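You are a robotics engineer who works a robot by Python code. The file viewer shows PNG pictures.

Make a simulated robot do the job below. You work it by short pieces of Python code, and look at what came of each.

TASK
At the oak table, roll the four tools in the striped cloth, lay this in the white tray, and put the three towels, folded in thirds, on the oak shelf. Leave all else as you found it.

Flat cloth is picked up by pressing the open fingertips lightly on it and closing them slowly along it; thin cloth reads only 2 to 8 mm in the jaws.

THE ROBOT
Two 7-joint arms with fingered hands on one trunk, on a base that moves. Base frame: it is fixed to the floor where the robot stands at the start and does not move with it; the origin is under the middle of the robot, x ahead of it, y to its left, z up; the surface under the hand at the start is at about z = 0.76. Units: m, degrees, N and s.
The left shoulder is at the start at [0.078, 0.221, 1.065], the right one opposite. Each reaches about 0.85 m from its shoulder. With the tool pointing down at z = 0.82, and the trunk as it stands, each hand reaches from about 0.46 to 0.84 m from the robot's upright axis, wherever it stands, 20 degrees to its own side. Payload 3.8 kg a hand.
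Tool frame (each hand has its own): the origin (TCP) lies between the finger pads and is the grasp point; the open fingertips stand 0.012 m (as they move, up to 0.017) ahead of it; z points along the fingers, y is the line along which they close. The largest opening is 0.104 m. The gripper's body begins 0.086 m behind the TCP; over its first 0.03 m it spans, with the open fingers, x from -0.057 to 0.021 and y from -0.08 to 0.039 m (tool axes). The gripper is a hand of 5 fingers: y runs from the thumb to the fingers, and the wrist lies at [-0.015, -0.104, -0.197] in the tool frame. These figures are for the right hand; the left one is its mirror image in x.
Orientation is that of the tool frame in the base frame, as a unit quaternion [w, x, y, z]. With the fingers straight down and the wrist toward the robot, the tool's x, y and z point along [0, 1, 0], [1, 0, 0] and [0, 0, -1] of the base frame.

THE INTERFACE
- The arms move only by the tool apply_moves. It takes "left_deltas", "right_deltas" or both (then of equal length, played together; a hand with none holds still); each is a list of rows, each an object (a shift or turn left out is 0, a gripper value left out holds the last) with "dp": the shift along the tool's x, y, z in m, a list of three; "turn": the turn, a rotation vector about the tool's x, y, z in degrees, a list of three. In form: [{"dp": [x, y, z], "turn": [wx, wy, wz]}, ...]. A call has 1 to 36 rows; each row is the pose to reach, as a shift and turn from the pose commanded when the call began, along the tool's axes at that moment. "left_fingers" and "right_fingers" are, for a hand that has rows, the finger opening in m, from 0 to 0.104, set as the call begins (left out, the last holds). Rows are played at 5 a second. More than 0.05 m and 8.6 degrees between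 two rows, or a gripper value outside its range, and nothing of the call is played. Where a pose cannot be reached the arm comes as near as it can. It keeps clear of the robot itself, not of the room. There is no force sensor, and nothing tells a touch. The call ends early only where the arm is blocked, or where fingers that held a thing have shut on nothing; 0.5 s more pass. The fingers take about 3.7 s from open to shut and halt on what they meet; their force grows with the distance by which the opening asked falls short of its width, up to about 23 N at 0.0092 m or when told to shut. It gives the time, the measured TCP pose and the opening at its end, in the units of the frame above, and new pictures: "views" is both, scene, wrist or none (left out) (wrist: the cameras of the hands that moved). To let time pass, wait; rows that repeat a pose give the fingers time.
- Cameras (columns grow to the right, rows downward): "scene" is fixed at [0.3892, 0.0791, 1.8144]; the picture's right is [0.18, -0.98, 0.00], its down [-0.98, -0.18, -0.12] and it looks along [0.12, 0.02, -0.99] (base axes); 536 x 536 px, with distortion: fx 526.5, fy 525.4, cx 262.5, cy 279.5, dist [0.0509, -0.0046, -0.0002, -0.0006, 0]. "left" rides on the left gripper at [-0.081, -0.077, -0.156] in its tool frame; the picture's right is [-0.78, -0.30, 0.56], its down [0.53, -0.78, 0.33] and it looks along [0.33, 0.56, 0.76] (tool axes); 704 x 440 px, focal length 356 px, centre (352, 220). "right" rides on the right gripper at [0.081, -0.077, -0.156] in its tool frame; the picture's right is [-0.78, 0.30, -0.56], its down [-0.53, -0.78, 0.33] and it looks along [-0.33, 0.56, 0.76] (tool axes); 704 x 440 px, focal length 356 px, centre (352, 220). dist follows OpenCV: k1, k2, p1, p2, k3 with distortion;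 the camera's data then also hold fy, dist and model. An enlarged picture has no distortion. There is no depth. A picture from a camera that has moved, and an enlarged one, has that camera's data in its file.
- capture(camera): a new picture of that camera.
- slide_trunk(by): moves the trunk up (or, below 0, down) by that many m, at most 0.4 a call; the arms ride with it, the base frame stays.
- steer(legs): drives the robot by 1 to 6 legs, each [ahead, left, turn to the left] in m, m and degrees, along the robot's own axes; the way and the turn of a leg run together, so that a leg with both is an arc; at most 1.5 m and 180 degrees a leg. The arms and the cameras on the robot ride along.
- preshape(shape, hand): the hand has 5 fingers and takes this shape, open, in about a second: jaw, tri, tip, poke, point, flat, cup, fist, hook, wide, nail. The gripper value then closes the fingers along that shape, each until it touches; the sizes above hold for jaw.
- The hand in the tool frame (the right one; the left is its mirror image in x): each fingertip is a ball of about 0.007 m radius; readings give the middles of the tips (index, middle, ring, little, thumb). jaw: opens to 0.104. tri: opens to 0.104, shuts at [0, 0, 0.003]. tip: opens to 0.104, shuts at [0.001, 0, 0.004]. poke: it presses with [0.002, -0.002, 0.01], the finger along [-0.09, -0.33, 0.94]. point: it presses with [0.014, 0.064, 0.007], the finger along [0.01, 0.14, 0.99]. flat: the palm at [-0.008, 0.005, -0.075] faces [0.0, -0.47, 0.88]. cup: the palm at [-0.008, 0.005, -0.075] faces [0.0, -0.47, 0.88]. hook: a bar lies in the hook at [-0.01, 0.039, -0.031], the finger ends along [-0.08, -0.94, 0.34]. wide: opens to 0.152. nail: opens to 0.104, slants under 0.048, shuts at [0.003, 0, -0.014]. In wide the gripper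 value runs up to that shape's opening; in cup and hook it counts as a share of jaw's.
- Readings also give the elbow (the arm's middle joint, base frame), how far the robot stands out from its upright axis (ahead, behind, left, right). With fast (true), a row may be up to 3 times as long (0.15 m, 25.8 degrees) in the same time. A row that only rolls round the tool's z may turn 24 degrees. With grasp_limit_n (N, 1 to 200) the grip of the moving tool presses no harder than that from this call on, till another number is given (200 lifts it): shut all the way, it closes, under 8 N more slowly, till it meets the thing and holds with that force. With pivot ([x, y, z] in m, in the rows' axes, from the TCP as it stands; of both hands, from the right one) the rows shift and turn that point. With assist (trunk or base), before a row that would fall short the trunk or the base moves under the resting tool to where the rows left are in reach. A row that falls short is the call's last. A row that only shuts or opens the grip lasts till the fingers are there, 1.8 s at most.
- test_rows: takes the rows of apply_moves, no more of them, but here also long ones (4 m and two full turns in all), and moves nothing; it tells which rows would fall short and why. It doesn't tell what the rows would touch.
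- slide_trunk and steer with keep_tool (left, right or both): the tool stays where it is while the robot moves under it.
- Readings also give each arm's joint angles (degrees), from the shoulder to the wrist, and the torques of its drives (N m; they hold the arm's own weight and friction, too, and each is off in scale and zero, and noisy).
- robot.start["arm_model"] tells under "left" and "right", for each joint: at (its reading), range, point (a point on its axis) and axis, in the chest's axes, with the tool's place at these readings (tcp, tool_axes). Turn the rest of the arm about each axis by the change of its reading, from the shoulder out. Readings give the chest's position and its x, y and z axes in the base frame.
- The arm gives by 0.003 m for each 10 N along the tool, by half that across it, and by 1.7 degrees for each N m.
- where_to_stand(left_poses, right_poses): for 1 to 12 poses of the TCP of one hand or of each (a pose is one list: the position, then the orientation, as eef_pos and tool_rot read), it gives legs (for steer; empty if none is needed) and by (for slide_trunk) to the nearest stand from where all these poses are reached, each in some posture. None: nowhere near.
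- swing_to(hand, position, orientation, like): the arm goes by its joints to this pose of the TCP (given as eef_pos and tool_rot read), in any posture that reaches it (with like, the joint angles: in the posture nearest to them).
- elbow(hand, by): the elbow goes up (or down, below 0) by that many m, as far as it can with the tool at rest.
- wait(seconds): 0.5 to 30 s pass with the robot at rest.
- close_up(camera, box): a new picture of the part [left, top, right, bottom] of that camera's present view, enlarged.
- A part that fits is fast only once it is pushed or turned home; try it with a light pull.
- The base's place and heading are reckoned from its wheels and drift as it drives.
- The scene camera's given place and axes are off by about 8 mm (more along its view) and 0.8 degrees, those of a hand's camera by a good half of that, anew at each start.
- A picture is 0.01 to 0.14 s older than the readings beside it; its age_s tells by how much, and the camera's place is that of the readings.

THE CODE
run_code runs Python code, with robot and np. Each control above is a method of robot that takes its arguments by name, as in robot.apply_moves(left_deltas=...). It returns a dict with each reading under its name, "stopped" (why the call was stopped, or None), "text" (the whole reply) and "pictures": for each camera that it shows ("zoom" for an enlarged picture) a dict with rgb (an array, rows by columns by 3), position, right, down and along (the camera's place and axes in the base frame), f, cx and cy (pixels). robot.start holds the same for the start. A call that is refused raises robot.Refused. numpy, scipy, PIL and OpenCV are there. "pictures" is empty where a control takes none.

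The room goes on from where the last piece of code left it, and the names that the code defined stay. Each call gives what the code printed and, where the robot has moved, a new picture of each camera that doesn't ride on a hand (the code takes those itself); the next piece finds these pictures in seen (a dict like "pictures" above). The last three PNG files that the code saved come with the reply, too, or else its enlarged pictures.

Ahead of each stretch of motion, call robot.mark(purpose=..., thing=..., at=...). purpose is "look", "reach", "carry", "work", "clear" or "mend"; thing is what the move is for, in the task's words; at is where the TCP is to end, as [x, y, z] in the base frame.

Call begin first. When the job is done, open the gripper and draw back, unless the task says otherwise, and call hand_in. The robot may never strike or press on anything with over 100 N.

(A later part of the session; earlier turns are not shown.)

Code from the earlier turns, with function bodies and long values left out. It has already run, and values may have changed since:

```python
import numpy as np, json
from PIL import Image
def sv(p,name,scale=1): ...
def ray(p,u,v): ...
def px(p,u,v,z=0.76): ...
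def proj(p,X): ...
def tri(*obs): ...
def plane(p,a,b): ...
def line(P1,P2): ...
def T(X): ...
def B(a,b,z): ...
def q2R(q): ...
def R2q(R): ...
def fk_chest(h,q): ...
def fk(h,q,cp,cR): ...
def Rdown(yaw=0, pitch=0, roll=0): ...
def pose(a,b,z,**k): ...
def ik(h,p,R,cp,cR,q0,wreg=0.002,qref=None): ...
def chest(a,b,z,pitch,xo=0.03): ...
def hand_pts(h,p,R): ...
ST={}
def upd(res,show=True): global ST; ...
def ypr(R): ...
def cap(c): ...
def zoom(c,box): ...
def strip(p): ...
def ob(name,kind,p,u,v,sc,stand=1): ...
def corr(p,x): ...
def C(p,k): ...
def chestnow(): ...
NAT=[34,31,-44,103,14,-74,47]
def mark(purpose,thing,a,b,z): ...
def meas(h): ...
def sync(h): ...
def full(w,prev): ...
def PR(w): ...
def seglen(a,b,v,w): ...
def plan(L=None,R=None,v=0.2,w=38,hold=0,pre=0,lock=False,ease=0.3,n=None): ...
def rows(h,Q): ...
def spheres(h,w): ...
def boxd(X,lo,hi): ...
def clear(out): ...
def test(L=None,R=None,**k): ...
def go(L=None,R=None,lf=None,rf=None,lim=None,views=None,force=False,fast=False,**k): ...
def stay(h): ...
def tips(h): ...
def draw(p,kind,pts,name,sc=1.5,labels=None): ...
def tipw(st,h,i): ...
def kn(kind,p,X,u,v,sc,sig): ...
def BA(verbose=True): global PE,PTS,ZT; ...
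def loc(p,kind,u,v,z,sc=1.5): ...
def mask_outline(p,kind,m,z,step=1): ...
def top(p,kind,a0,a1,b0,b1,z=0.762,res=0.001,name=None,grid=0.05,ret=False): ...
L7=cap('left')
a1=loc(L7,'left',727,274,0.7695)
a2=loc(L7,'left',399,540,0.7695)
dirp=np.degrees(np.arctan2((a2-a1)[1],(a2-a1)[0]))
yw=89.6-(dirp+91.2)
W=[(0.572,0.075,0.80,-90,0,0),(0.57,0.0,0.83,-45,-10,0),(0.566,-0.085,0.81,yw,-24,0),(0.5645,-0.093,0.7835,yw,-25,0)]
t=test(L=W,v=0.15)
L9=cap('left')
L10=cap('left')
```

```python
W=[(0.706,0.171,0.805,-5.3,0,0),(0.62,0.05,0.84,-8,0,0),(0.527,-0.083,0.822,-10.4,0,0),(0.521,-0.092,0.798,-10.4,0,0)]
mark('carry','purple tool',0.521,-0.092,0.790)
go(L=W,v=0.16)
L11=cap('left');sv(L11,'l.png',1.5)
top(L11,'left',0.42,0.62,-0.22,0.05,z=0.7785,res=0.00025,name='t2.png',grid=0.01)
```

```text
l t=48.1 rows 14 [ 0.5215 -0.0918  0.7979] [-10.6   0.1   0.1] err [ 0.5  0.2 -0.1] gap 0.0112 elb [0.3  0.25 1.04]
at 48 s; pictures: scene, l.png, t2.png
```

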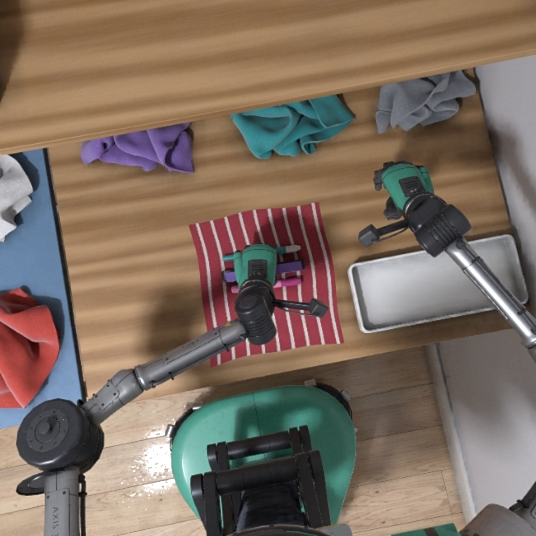

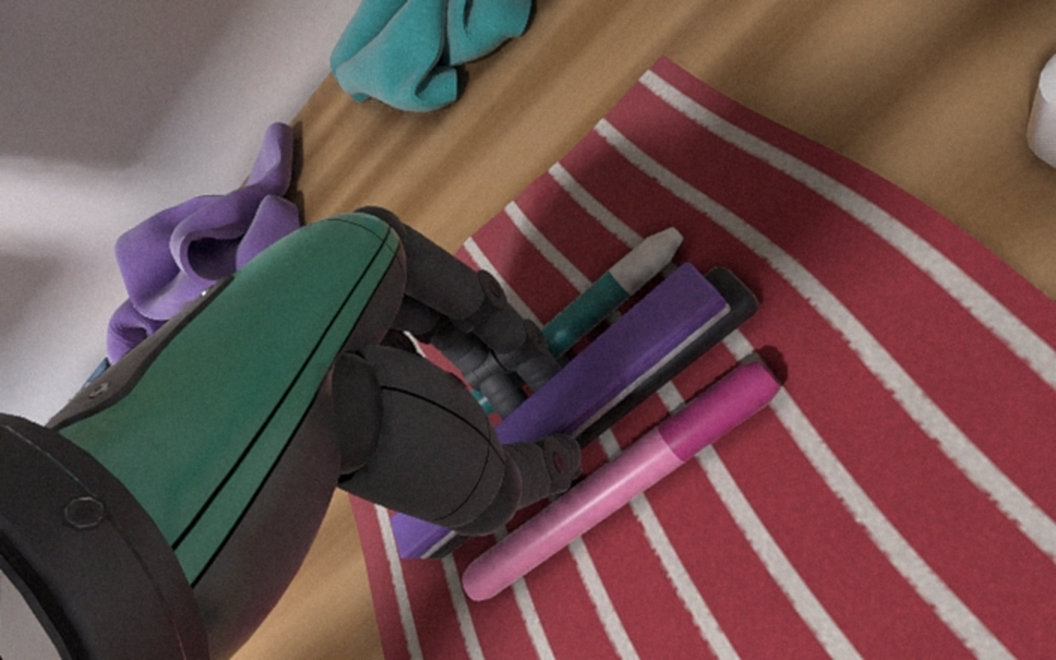

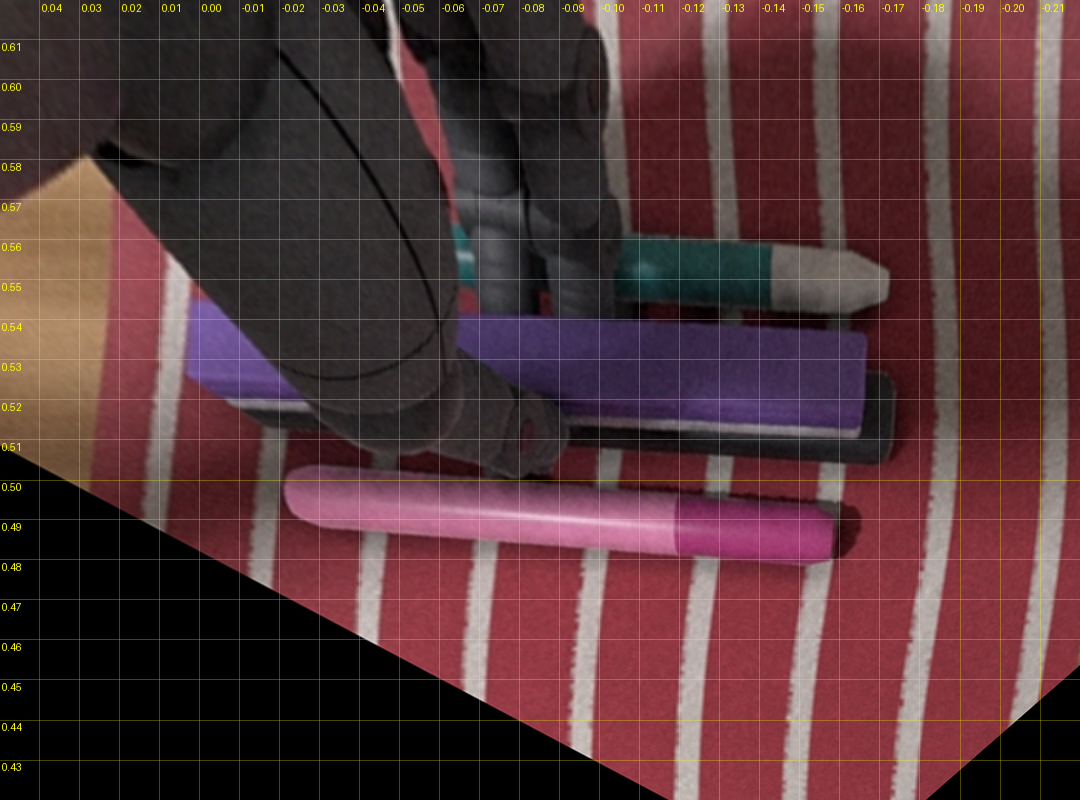

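```python
go(L=[(0.5228,-0.092,0.7893,-10.3,0,0)],v=0.04)
mark('clear','purple tool',0.522,-0.092,0.80)
go(L=stay('left'),lf=0.03,n=1)
L12=cap('left');sv(L12,'l.png',1.5)
top(L12,'left',0.42,0.62,-0.22,0.05,z=0.772,res=0.00025,name='t2.png',grid=0.01)
```

```text
l t=49.1 rows 3 [ 0.5236 -0.0925  0.7898] [-10.6   0.2   0.1] err [ 0.8 -0.5  0.5] gap 0.0112 elb [0.3  0.24 1.04]
  l t=50.4 rows 1 [ 0.5236 -0.0923  0.79  ] [-10.6   0.1   0.1] err [ 0.8 -0.3  0.7] gap 0.03 elb [0.3  0.24 1.04]
at 50 s; pictures: scene, l.png, t2.png
```

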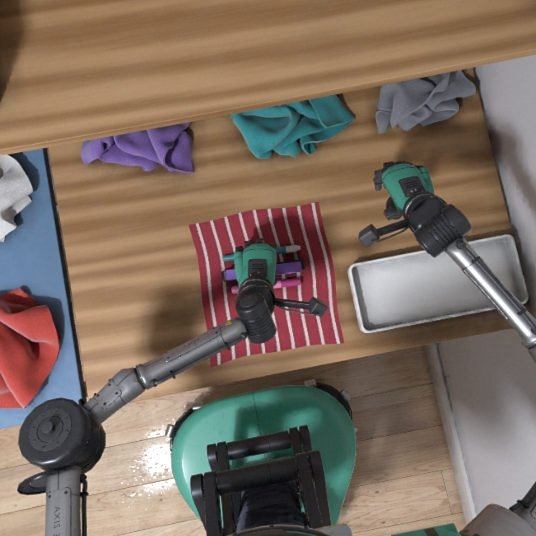

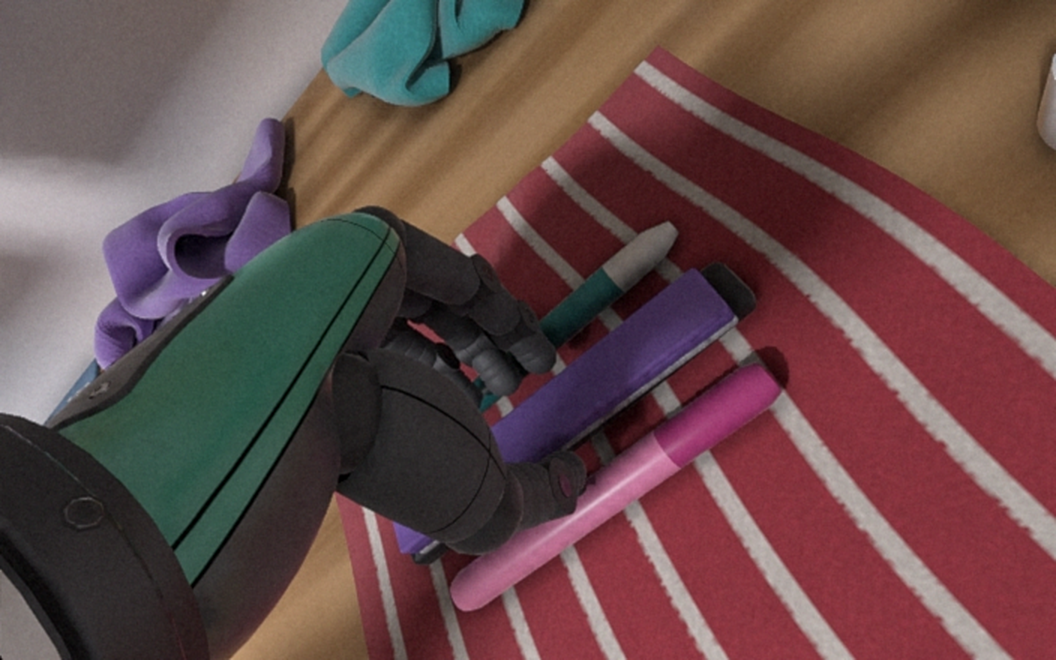

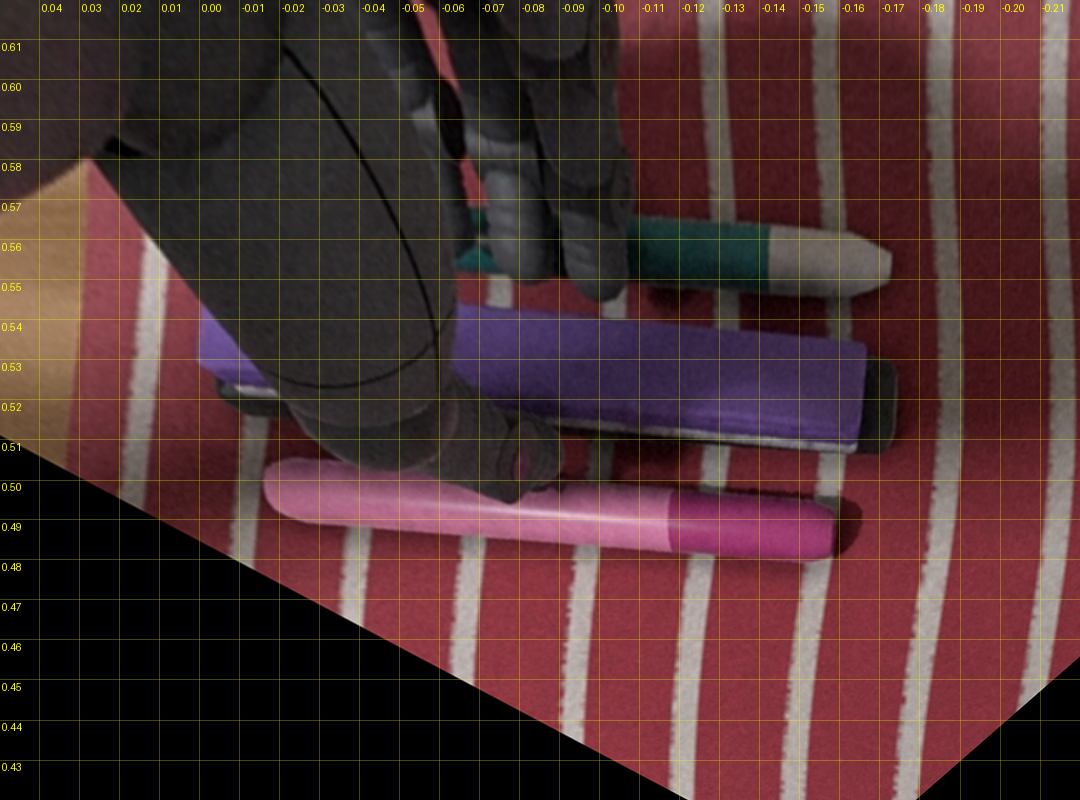

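```python
mark('work','the four tools (gather them)',0.523,-0.089,0.779)
go(L=[(0.5235,-0.09,0.797,-5,0,0)],lf=0.098,n=2,ease=0,hold=8)
print(ST['left_fingertips'])
go(L=[(0.5235,-0.089,0.779,-3.5,0,0)],v=0.06)
go(L=stay('left'),lf=0.053,lim=3,n=1)
print(ST['left_fingertips'])
L13=cap('left');sv(L13,'l.png',1.5)
top(L13,'left',0.42,0.62,-0.22,0.05,z=0.772,res=0.00025,name='t2.png',grid=0.01)
```

```text
l t=52.5 rows 10 [ 0.5242 -0.0905  0.7968] [-5.2  0.2 -0. ] err [ 0.7 -0.5 -0.2] gap 0.0952 elb [0.3  0.24 1.04]
[[-0.0053, 0.0561, 0.0046], [0.0102, 0.0568, 0.0044], [0.0276, 0.0565, 0.0008], [0.0422, 0.0534, -0.0175], [-0.0004, -0.0566, 0.0021]]
  l t=53.6 rows 4 [ 0.5239 -0.0893  0.7788] [-3.5 -0.1  0.1] err [ 0.4 -0.3 -0.2] gap 0.0952 elb [0.3  0.23 1.04]
  l t=55.1 rows 1 [ 0.5238 -0.0892  0.779 ] [-3.5 -0.1  0.1] err [ 0.3 -0.2  0. ] gap 0.0528 elb [0.3  0.23 1.04]
[[-0.0065, 0.033, 0.0041], [0.0112, 0.0338, 0.0043], [0.0278, 0.035, 0.0004], [0.0422, 0.0364, -0.0119], [0.0005, -0.0341, 0.003]]
at 55 s; pictures: scene, l.png, t2.png
```

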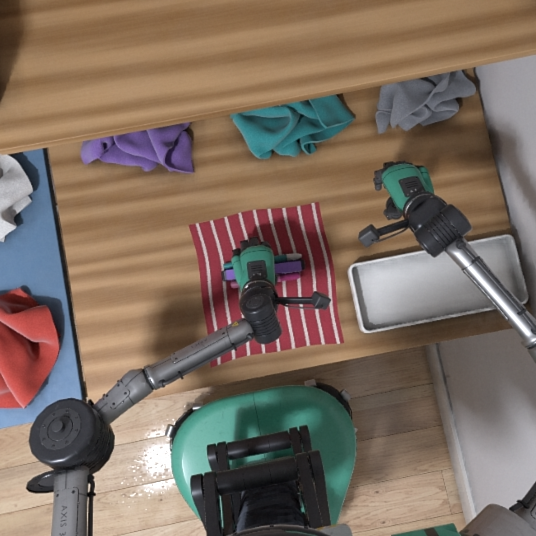

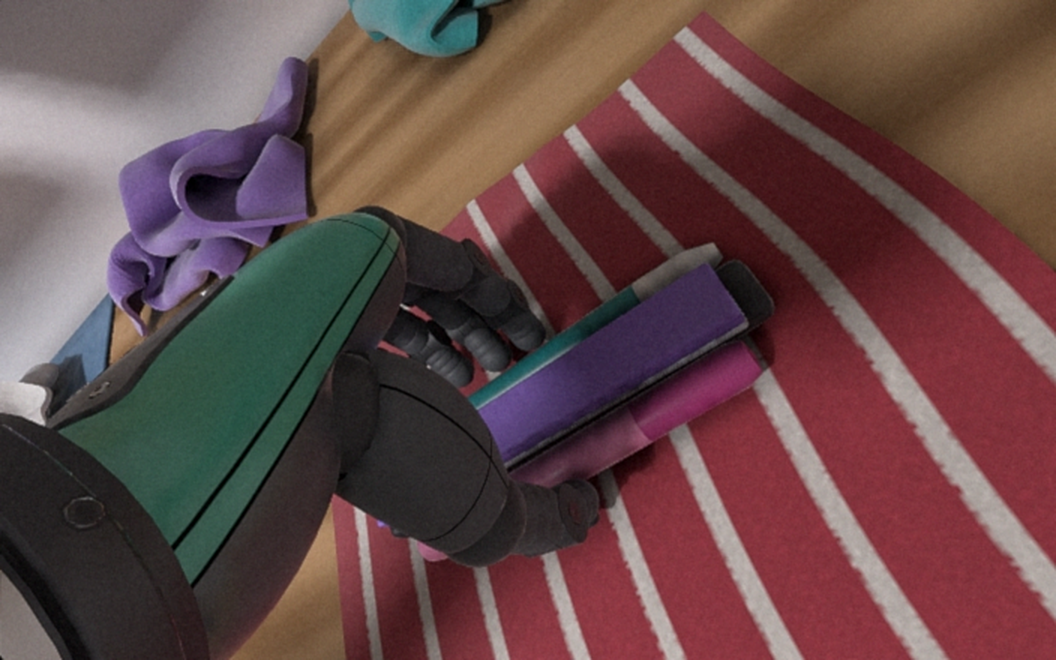

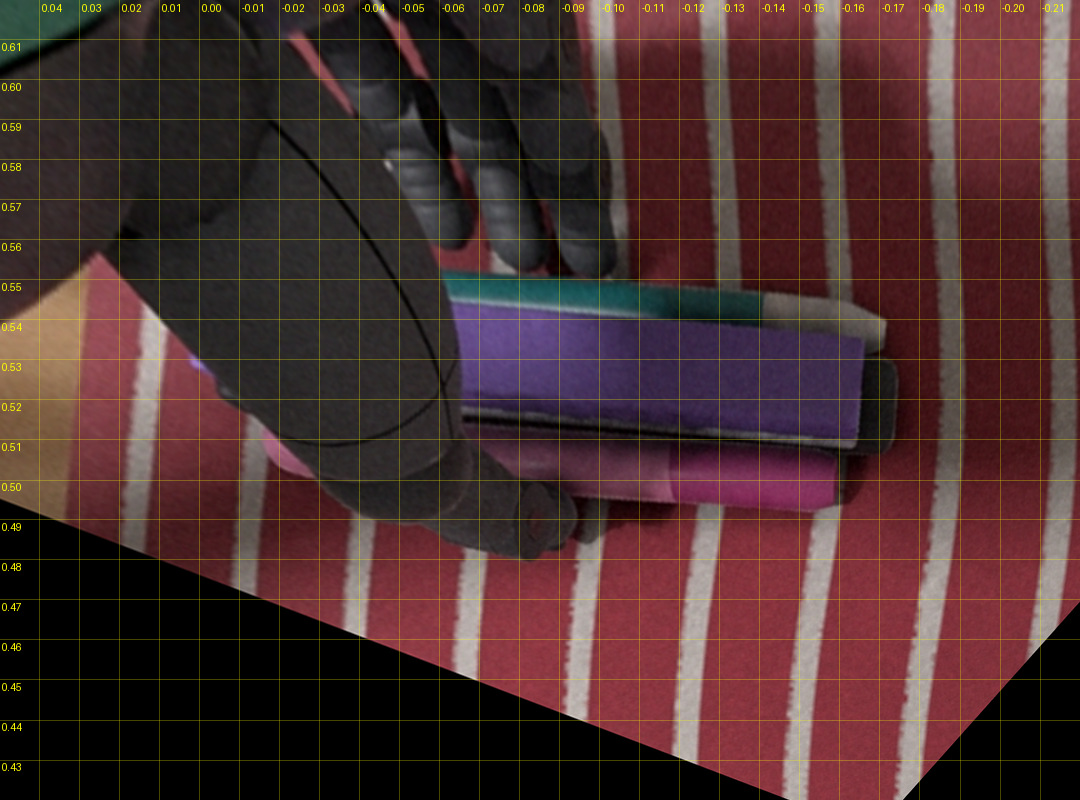

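```python
c=chestnow()
for tilt in (0,8,15):
    for h,a,b,yaw,sg in (('left',0.63,0.018,-90,1),('right',0.62,-0.208,90,-1),('left',0.365,0.03,-90,1),('right',0.355,-0.195,90,-1)):
        for dy in (0,-15):
            q,e,m,P=ik(h,B(a,b,0.775),Rdown(yaw+np.sign(yaw)*dy,0,sg*tilt),*c,NAT);print(tilt,h,a,dy,round(e,3),round(m),q.round(0),T(P[3]).round(2))
```

```text
0 left 0.63 0 0.025 15 [ 70.  -3. -42.  17.  74. -71. -86.] [0.31 0.19 1.07]
0 left 0.63 -15 0.0 22 [ 66.  -1. -36.  26.  65. -64. -70.] [0.31 0.2  1.05]
0 right 0.62 0 0.014 6 [  74.   10.  -33.    8.   72.  -81. -105.] [ 0.32 -0.26  1.09]
0 right 0.62 -15 0.0 33 [ 61.  18. -30.  35.  71. -76. -81.] [ 0.28 -0.3   1.03]
0 left 0.365 0 0.0 34 [ 40.  42. -61. 110.  71. -60. -39.] [0.18 0.4  0.99]
0 left 0.365 -15 0.0 28 [ 37.  45. -61. 116.  59. -55. -18.] [0.17 0.41 0.99]
0 right 0.355 0 0.0 32 [ 22.  64. -41. 112.  91. -60. -64.] [ 0.1  -0.48  1.04]
0 right 0.355 -15 0.0 26 [ 19.  69. -42. 118.  85. -48. -47.] [ 0.09 -0.49  1.06]
8 left 0.63 0 0.0 22 [ 66.  -1. -37.  26.  68. -67. -87.] [0.31 0.2  1.05]
8 left 0.63 -15 0.0 30 [ 59.   7. -45.  46.  65. -59. -61.] [0.29 0.24 1.01]
8 right 0.62 0 0.0 33 [ 61.  19. -32.  35.  74. -78. -98.] [ 0.28 -0.3   1.03]
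8 right 0.62 -15 0.0 47 [ 53.  25. -35.  52.  74. -68. -77.] [ 0.25 -0.33  1.01]
8 left 0.365 0 0.0 28 [ 38.  46. -63. 116.  62. -54. -36.] [0.17 0.41 0.99]
8 left 0.365 -15 0.0 24 [ 35.  46. -63. 120.  46. -53. -14.] [0.16 0.41 0.99]
8 right 0.355 0 0.0 26 [ 20.  70. -43. 118.  89. -49. -66.] [ 0.09 -0.49  1.06]
8 right 0.355 -15 0.0 21 [ 21.  74. -47. 123.  77. -38. -43.] [ 0.08 -0.5   1.08]
15 left 0.63 0 0.0 30 [ 59.   7. -44.  45.  70. -61. -81.] [0.29 0.24 1.02]
15 left 0.63 -15 0.0 35 [ 56.  12. -49.  56.  62. -53. -57.] [0.28 0.26 1.  ]
15 right 0.62 0 0.0 43 [ 54.  25. -34.  49.  78. -72. -96.] [ 0.26 -0.33  1.01]
15 right 0.62 -15 0.0 53 [ 49.  30. -37.  62.  74. -61. -75.] [ 0.23 -0.35  1.  ]
15 left 0.365 0 0.0 24 [ 37.  48. -65. 120.  53. -49. -33.] [0.17 0.42 1.  ]
15 left 0.365 -15 0.0 20 [ 33.  47. -64. 124.  35. -52. -11.] [0.15 0.41 0.99]
15 right 0.355 0 0.0 22 [ 20.  74. -47. 122.  85. -39. -67.] [ 0.08 -0.5   1.08]
15 right 0.355 -15 0.0 17 [ 21.  77. -52. 127.  64. -31. -35.] [ 0.08 -0.5   1.1 ]
at 55 s; pictures: none, as the robot has not moved
```

```python
mark('reach','striped cloth (far corners)',0.63,0.016,0.795)
go(L=[(0.5235,-0.089,0.812,-5,0,0)],R=[(0.595,-0.335,0.857,10,0,-1)],lf=0.058,rf=0.026,v=0.1,lim=15)
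go(L=[(0.575,-0.02,0.835,-45,1,5),(0.63,0.017,0.797,-90,3,10)],R=[(0.61,-0.27,0.835,50,1,-5),(0.619,-0.206,0.795,90,3,-10)],lf=0.026,v=0.18)
L14=cap('left');R14=cap('right')
print(tips('left'),tips('right'))
sv(L14,'l.png',1.5);sv(R14,'r.png',1.5)
a=top(L14,'left',0.45,0.70,-0.12,0.1,z=0.765,res=0.0004,name='t1.png',grid=0.02);b=top(R14,'right',0.45,0.70,-0.3,-0.08,z=0.762,res=0.0004,name='t2.png',grid=0.02)
def side(names,out):
    ims=[Image.open(n) for n in names];im=Image.new('RGB',(sum(i.width for i in ims),max(i.height for i in ims)));x=0
    for i in ims:im.paste(i,(x,0));x+=i.width
    im.save(out)
side(['t1.png','t2.png'],'t.png');sv(L14,'l.png',1.5);sv(R14,'r.png',1.5)
```

```text
l t=56.6 rows 4 [ 0.5242 -0.089   0.8121] [-4.9  0.1  0.1] err [0.7 0.  0.1] gap 0.058 elb [0.31 0.24 1.05]
  r t=56.6 rows 4 [ 0.5949 -0.3354  0.8565] [ 9.9 -0.2 -0.9] err [-0.1 -0.4 -0.5] gap 0.0244 elb [ 0.18 -0.47  1.1 ]
  l t=59.7 rows 13 [0.6305 0.0174 0.7971] [-90.1   2.9  10.1] err [0.5 0.4 0.1] gap 0.0264 elb [0.31 0.25 1.07]
  r t=59.7 rows 13 [ 0.6192 -0.2067  0.7947] [90.2  3.2 -9.8] err [ 0.2 -0.7 -0.3] gap 0.0252 elb [ 0.28 -0.34  1.06]
[[ 0.6254 -0.0028  0.7935]
 [ 0.6416 -0.0023  0.7964]
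 [ 0.6579 -0.0034  0.8031]
 [ 0.6709 -0.0046  0.8172]
 [ 0.6311  0.0381  0.7929]] [[ 0.6135 -0.1862  0.7906]
 [ 0.631  -0.1866  0.7931]
 [ 0.6466 -0.1859  0.8006]
 [ 0.6583 -0.1854  0.8151]
 [ 0.6197 -0.2286  0.7905]]
at 60 s; pictures: scene, t.png, l.png, r.png
```

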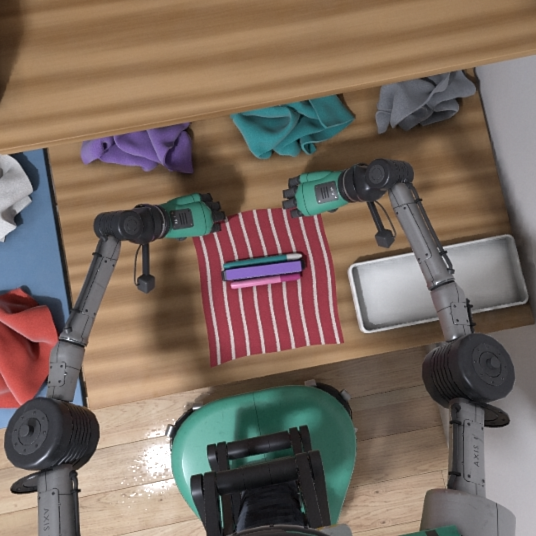

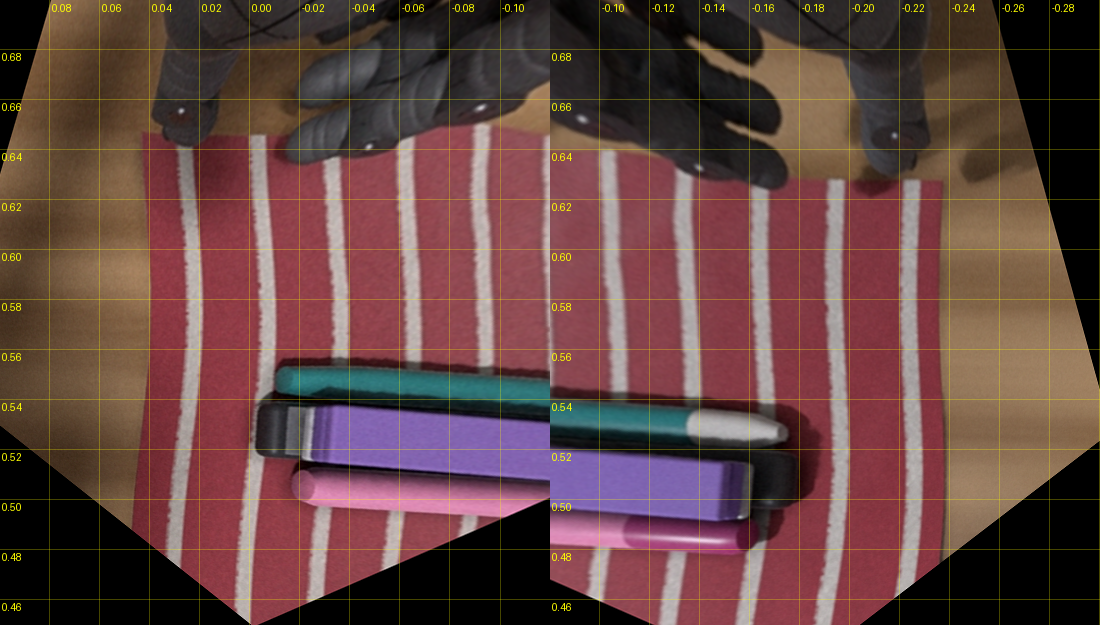

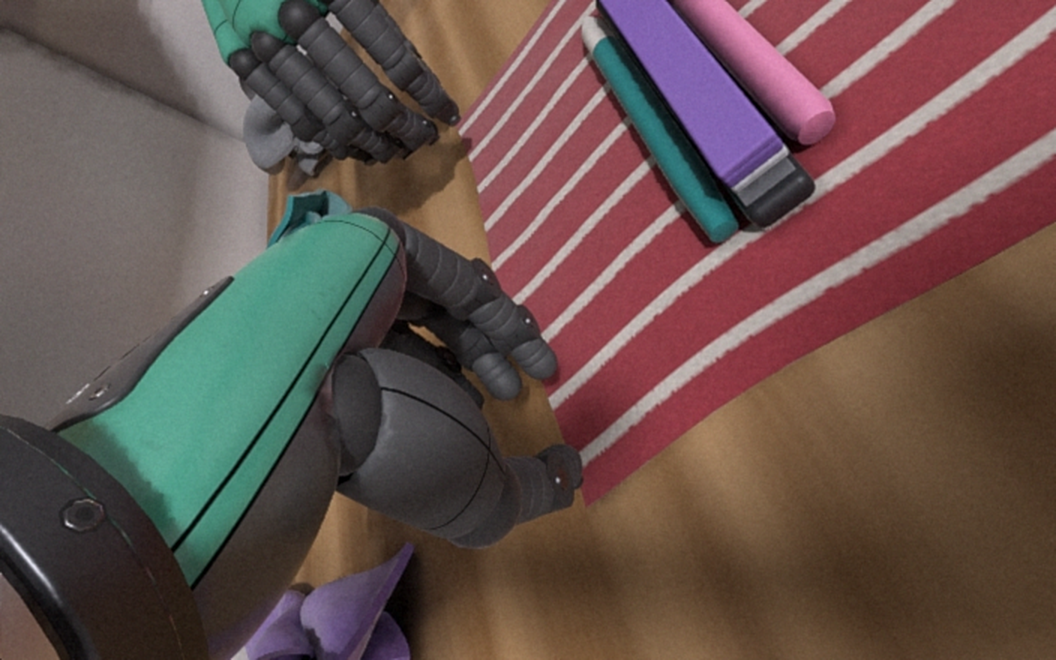

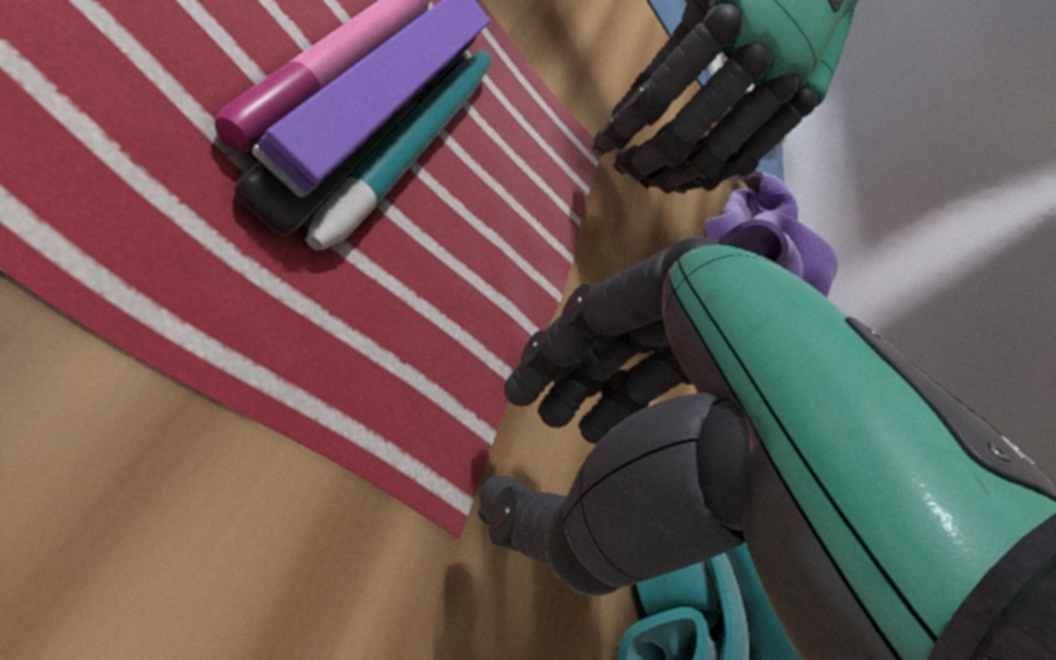

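```python
mark('reach','striped cloth (far corners)',0.633,0.017,0.7745)
tq0={h:np.array(ST[h+'_joint torques']) for h in ('left','right')}
go(L=[(0.633,0.0165,0.7745)],R=[(0.614,-0.211,0.7725)],v=0.05)
for h in tq0:print(h,np.array(ST[h+'_joint torques'])-tq0[h],tips(h)[[0,1,4]])
```

```text
l t=60.9 rows 4 [0.6328 0.0159 0.7764] [-90.1   2.8  10.2] err [-0.2 -0.6  1.9] gap 0.0268 elb [0.31 0.22 1.06]
  r t=60.9 rows 4 [ 0.6133 -0.2111  0.7721] [90.1  3.2 -9.8] err [-0.7 -0.1 -0.4] gap 0.0252 elb [ 0.28 -0.34  1.05]
left [-1.67 -0.46 -1.93 -0.21 -0.13 -0.18 -0.02] [[ 0.6276 -0.0043  0.7727]
 [ 0.6438 -0.0038  0.7757]
 [ 0.6341  0.0369  0.7723]]
right [-0.57  0.45 -0.09 -0.02  0.02 -0.01 -0.03] [[ 0.6077 -0.1906  0.768 ]
 [ 0.6252 -0.191   0.7705]
 [ 0.6138 -0.233   0.7679]]
at 61 s; pictures: scene
```

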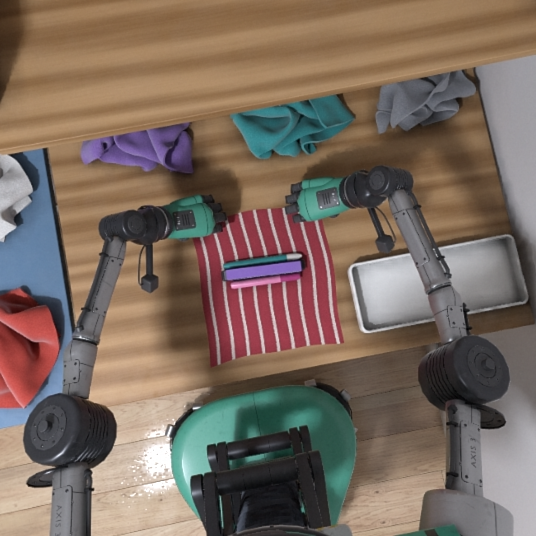

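```python
go(R=[(0.6145,-0.211,0.7693)],v=0.05,n=1)
for h in ('right',):print(h,np.array(ST[h+'_joint torques'])-tq0[h],tips(h)[[0,1,4]])
```

```text
r t=61.6 rows 1 [ 0.6142 -0.2113  0.7704] [90.1  3.1 -9.9] err [-0.3 -0.3  1.1] gap 0.0256 elb [ 0.28 -0.33  1.05]
right [-1.3  -0.3  -1.07 -0.06 -0.16  0.11 -0.06] [[ 0.6086 -0.1908  0.7663]
 [ 0.6261 -0.1913  0.7688]
 [ 0.6147 -0.2332  0.7663]]
at 62 s; pictures: scene
```

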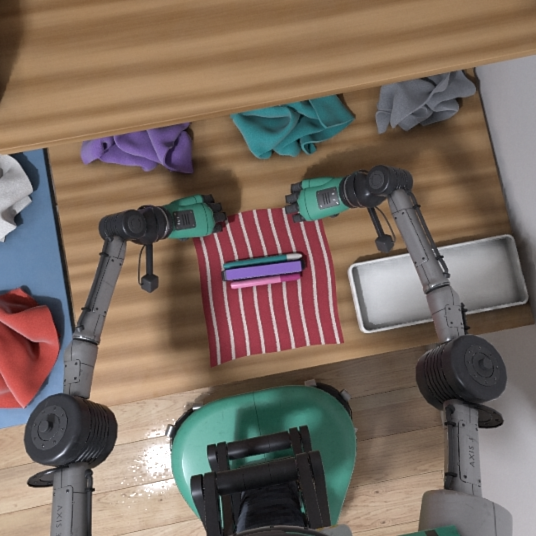

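```python
go(L=[(0.633,0.0075,0.7745)],R=[(0.6145,-0.202,0.7688)],lf=0.0,rf=0.0,lim=15,n=4,ease=0,hold=3)
for h in ('left','right'):print(h,ST[h+'_fingertips'])
def hz(h,name):
    z=zoom(h,[250,180,490,330] if h=='left' else [214,215,454,365]);sv(z,name,1.0);return z
def wrists(n='w.png'):
    hz('left','w1.png');hz('right','w2.png');side(['w1.png','w2.png'],n)
wrists()
sv(zoom('scene',[170,170,370,370]),'s.png',1.5)
```

```text
l t=63.5 rows 7 [0.6328 0.0077 0.7757] [-90.1   2.7  10.2] err [-0.2  0.2  1.2] gap 0.0 elb [0.31 0.22 1.06]
  r t=63.5 rows 7 [ 0.6144 -0.2026  0.7695] [90.1  3.1 -9.9] err [-0.1 -0.6  0.7] gap 0.0 elb [ 0.28 -0.33  1.05]
left [[-0.0022, 0.0032, 0.0037], [0.0109, 0.0015, 0.0049], [0.0282, -0.0012, -0.0002], [0.0421, 0.0015, -0.0117], [0.0032, -0.0038, 0.0039]]
right [[0.0089, -0.0001, 0.0029], [-0.0104, 0.0006, 0.004], [-0.0278, -0.0018, 0.0001], [-0.0421, 0.0025, -0.0126], [-0.0015, -0.0026, 0.0026]]
at 64 s; pictures: scene, w2.png, w.png, s.png
```

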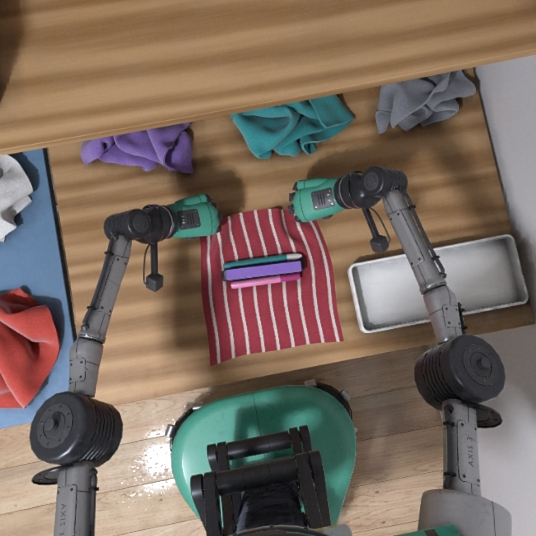

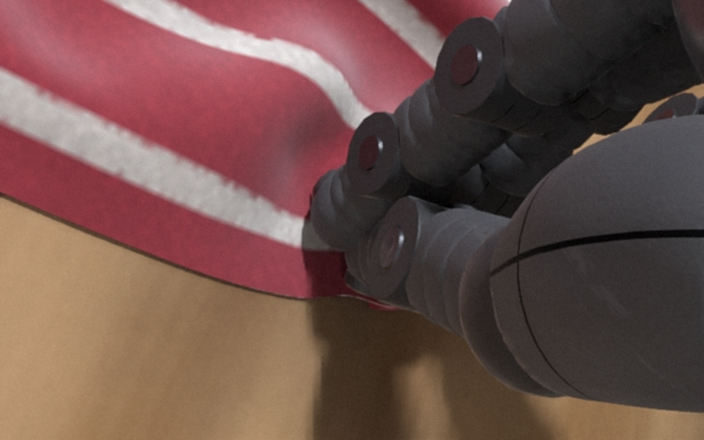

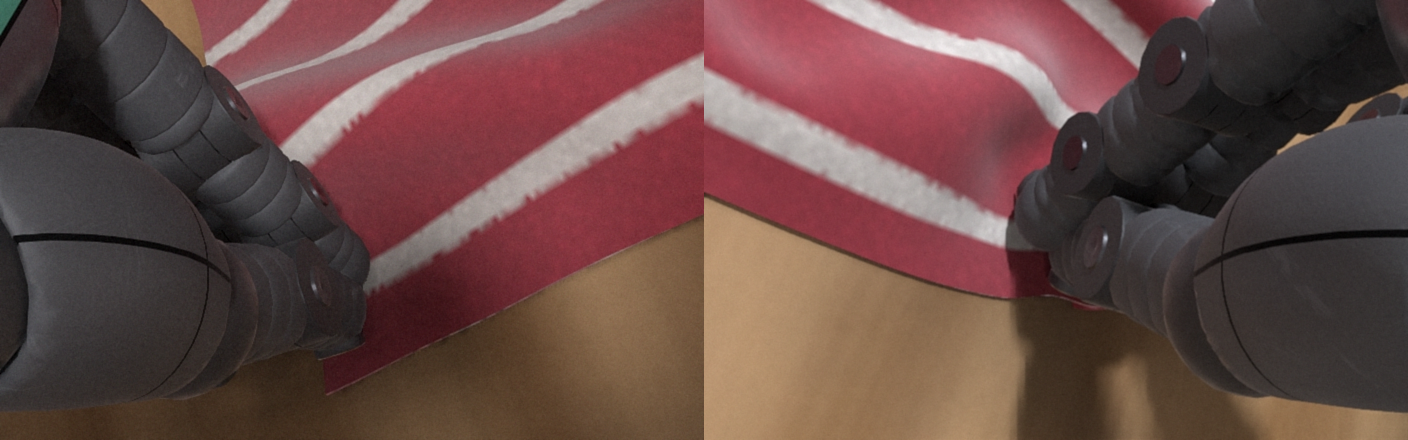

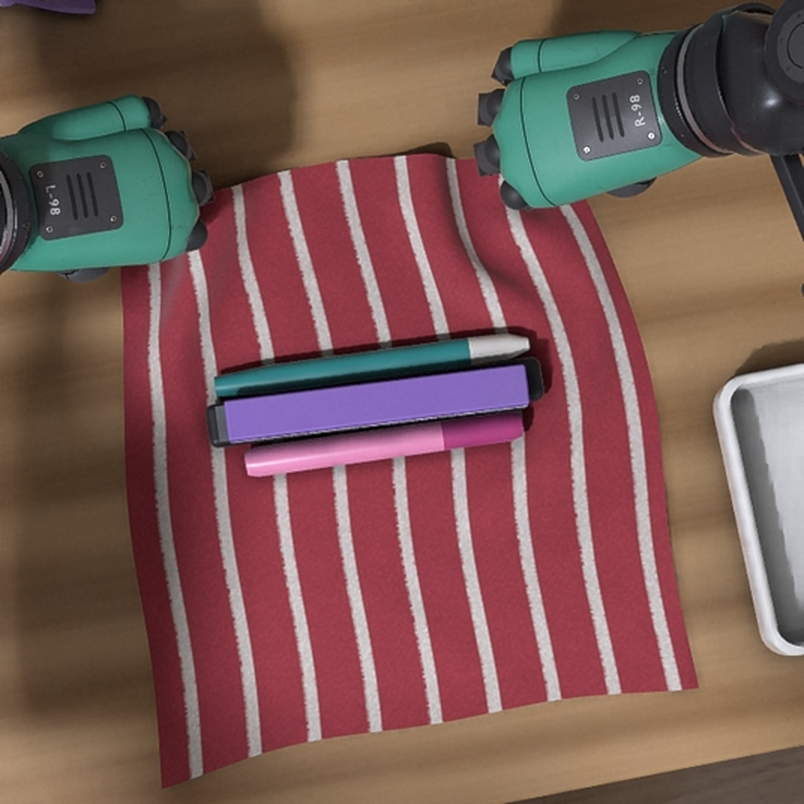

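```python
mark('work','striped cloth (far edge over the tools)',0.625,0.007,0.795)
go(L=[(0.629,0.0075,0.795)],R=[(0.6105,-0.202,0.789)],v=0.06)
def wrists(n='w.png',sc=1.0):
    a=zoom('left',[250,180,490,330]);b=zoom('right',[214,215,454,365]);Image.fromarray(np.hstack([a['rgb'],b['rgb']])).save(n)
wrists()
sv(cap('left'),'l.png',1.5);sv(cap('right'),'r.png',1.5)
```

```text
l t=64.9 rows 4 [0.63   0.0079 0.7949] [-90.    2.9  10.2] err [ 1.   0.4 -0.1] gap 0.0 elb [0.31 0.24 1.06]
  r t=64.9 rows 4 [ 0.6103 -0.2019  0.7888] [90.1  3.1 -9.8] err [-0.2  0.1 -0.2] gap 0.0 elb [ 0.27 -0.35  1.05]
at 66 s; pictures: scene, w.png, l.png, r.png
```

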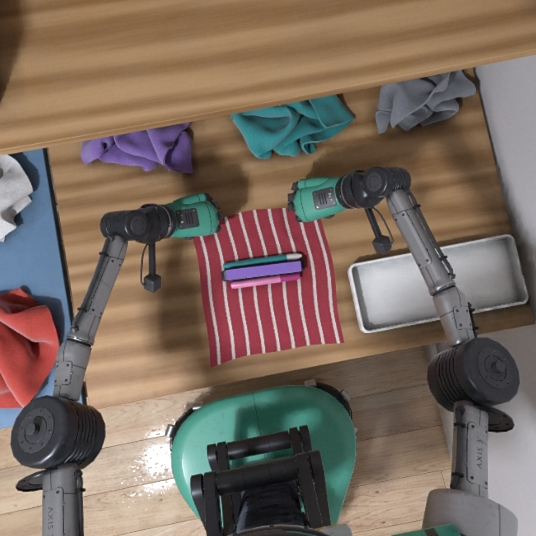

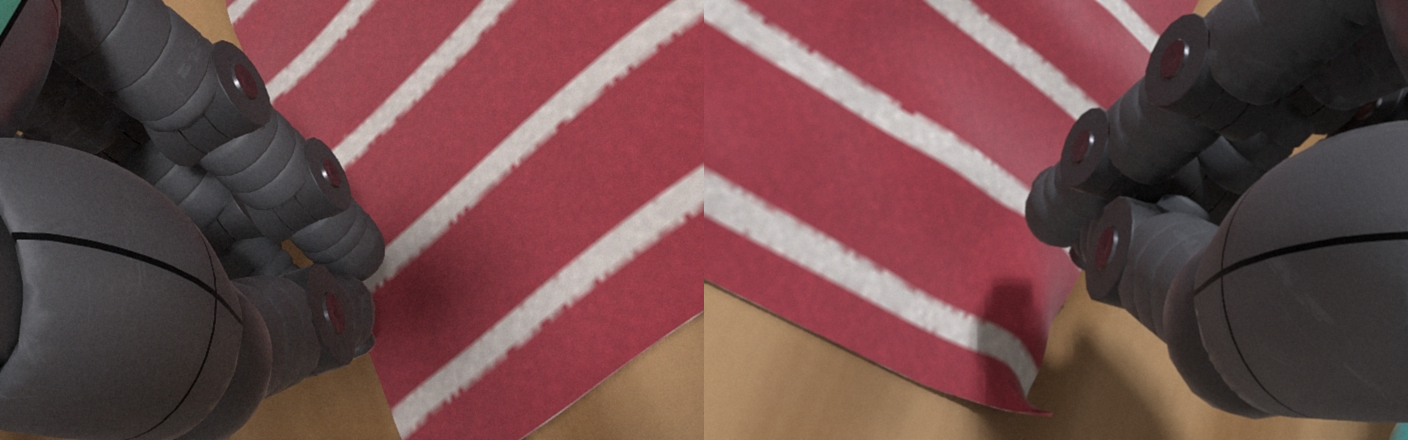

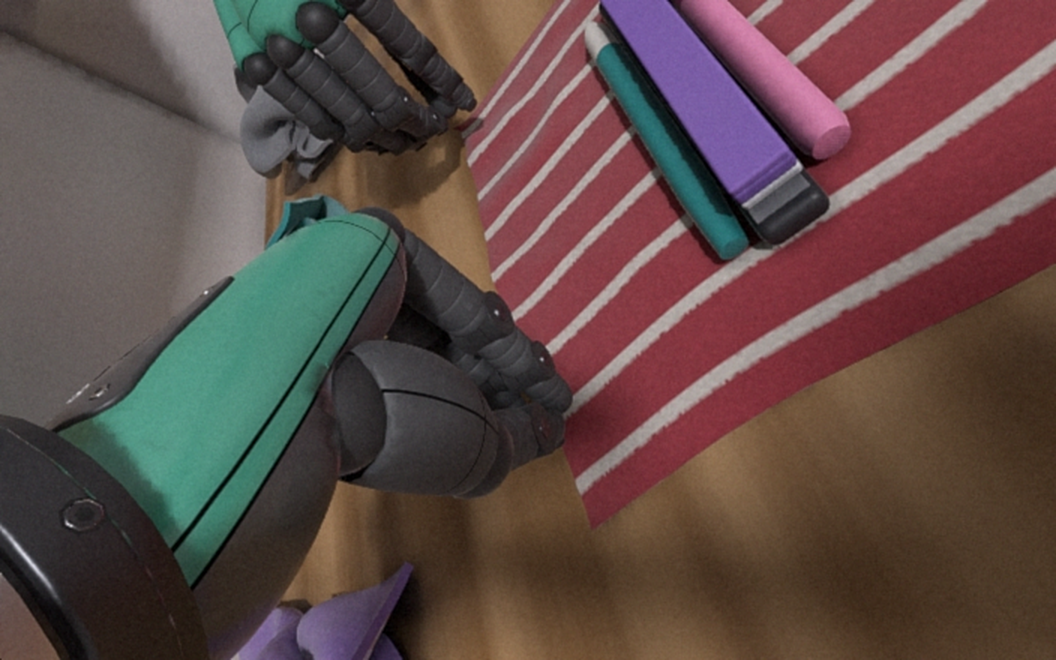

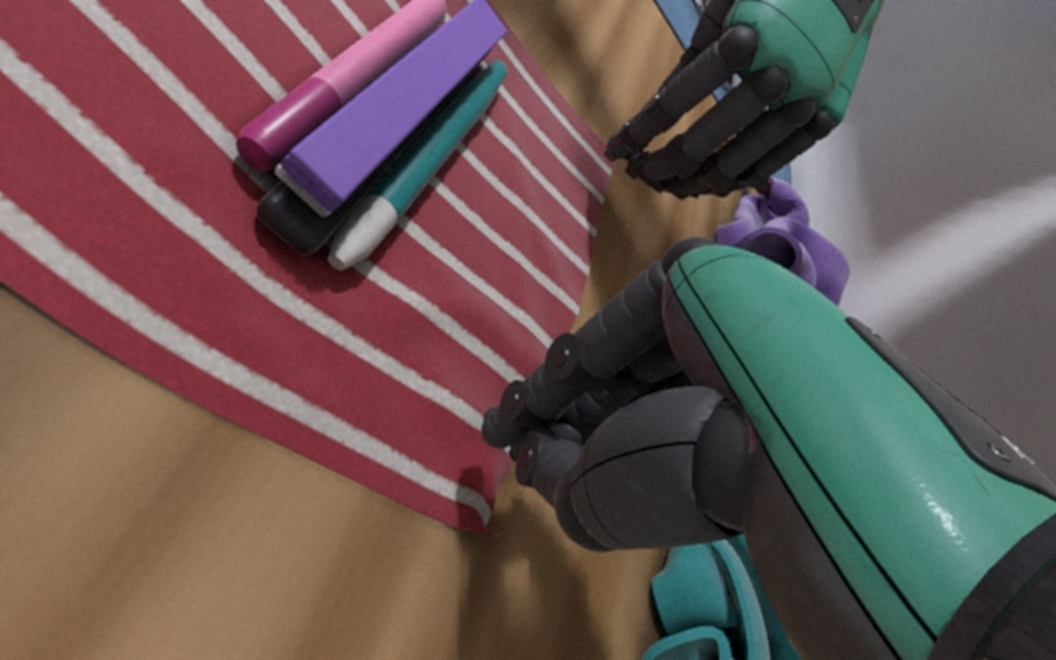

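```python
for tl,yw in ((0,88),(3,88),(0,82)):
    print(tl,yw)
    t=test(L=[(0.627,0.005,0.7735,-yw,-1,tl)],R=[(0.609,-0.199,0.768,yw,-1,-tl)])
zz=zoom('left',[240,40,340,140]);sv(zz,'z1.png',1.5)
zz=zoom('right',[380,40,500,140]);sv(zz,'z2.png',1.5)
zz=zoom('right',[280,280,400,370]);sv(zz,'z3.png',1.5)
```

```text
0 88
3 rows {'shelf': 0.074, 'wall': 0.237, 'hands': 0.047}
left hand would fall short: row 2, 3 (row 2: the arm is stretched; short by 0.005 m and 3.0 degrees; the last pose is in reach with the trunk moved by -0.1 m; with assist the robot looks for a place from which the rows are in reach)
left fingertips at the last pose, as now bent (base frame): [[0.579, 0.225, 0.77], [0.594, 0.233, 0.77], [0.61, 0.24, 0.774], [0.624, 0.242, 0.786], [0.582, 0.237, 0.771]]
right fingertips at the last pose, as now bent (base frame): [[0.631, 0.033, 0.764], [0.651, 0.039, 0.765], [0.665, 0.047, 0.768], [0.677, 0.054, 0.78], [0.64, 0.036, 0.769]]
3 88
3 rows {'shelf': 0.079, 'wall': 0.245, 'hands': 0.047}
left hand would fall short: row 3 (row 3: the arm is stretched; short by 0.005 m and 2.0 degrees; the last pose is in reach with the trunk moved by -0.1 m; with assist the robot looks for a place from which the rows are in reach)
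left fingertips at the last pose, as now bent (base frame): [[0.579, 0.226, 0.77], [0.594, 0.233, 0.771], [0.61, 0.24, 0.776], [0.623, 0.242, 0.788], [0.582, 0.237, 0.771]]
right fingertips at the last pose, as now bent (base frame): [[0.631, 0.034, 0.764], [0.651, 0.039, 0.766], [0.665, 0.047, 0.77], [0.677, 0.054, 0.782], [0.64, 0.036, 0.769]]
0 82
4 rows {'shelf': 0.08, 'wall': 0.237, 'hands': 0.048}
left hand would fall short: row 4 (row 4: the arm is stretched; short by 0.005 m and 3.0 degrees; the last pose is in reach with the trunk moved by -0.1 m; with assist the robot looks for a place from which the rows are in reach)
left fingertips at the last pose, as now bent (base frame): [[0.58, 0.225, 0.77], [0.594, 0.234, 0.77], [0.609, 0.243, 0.774], [0.623, 0.247, 0.786], [0.581, 0.236, 0.771]]
right fingertips at the last pose, as now bent (base frame): [[0.631, 0.034, 0.764], [0.651, 0.038, 0.765], [0.666, 0.044, 0.768], [0.679, 0.05, 0.78], [0.64, 0.036, 0.769]]
at 66 s; pictures: scene, z1.png, z2.png, z3.png
```

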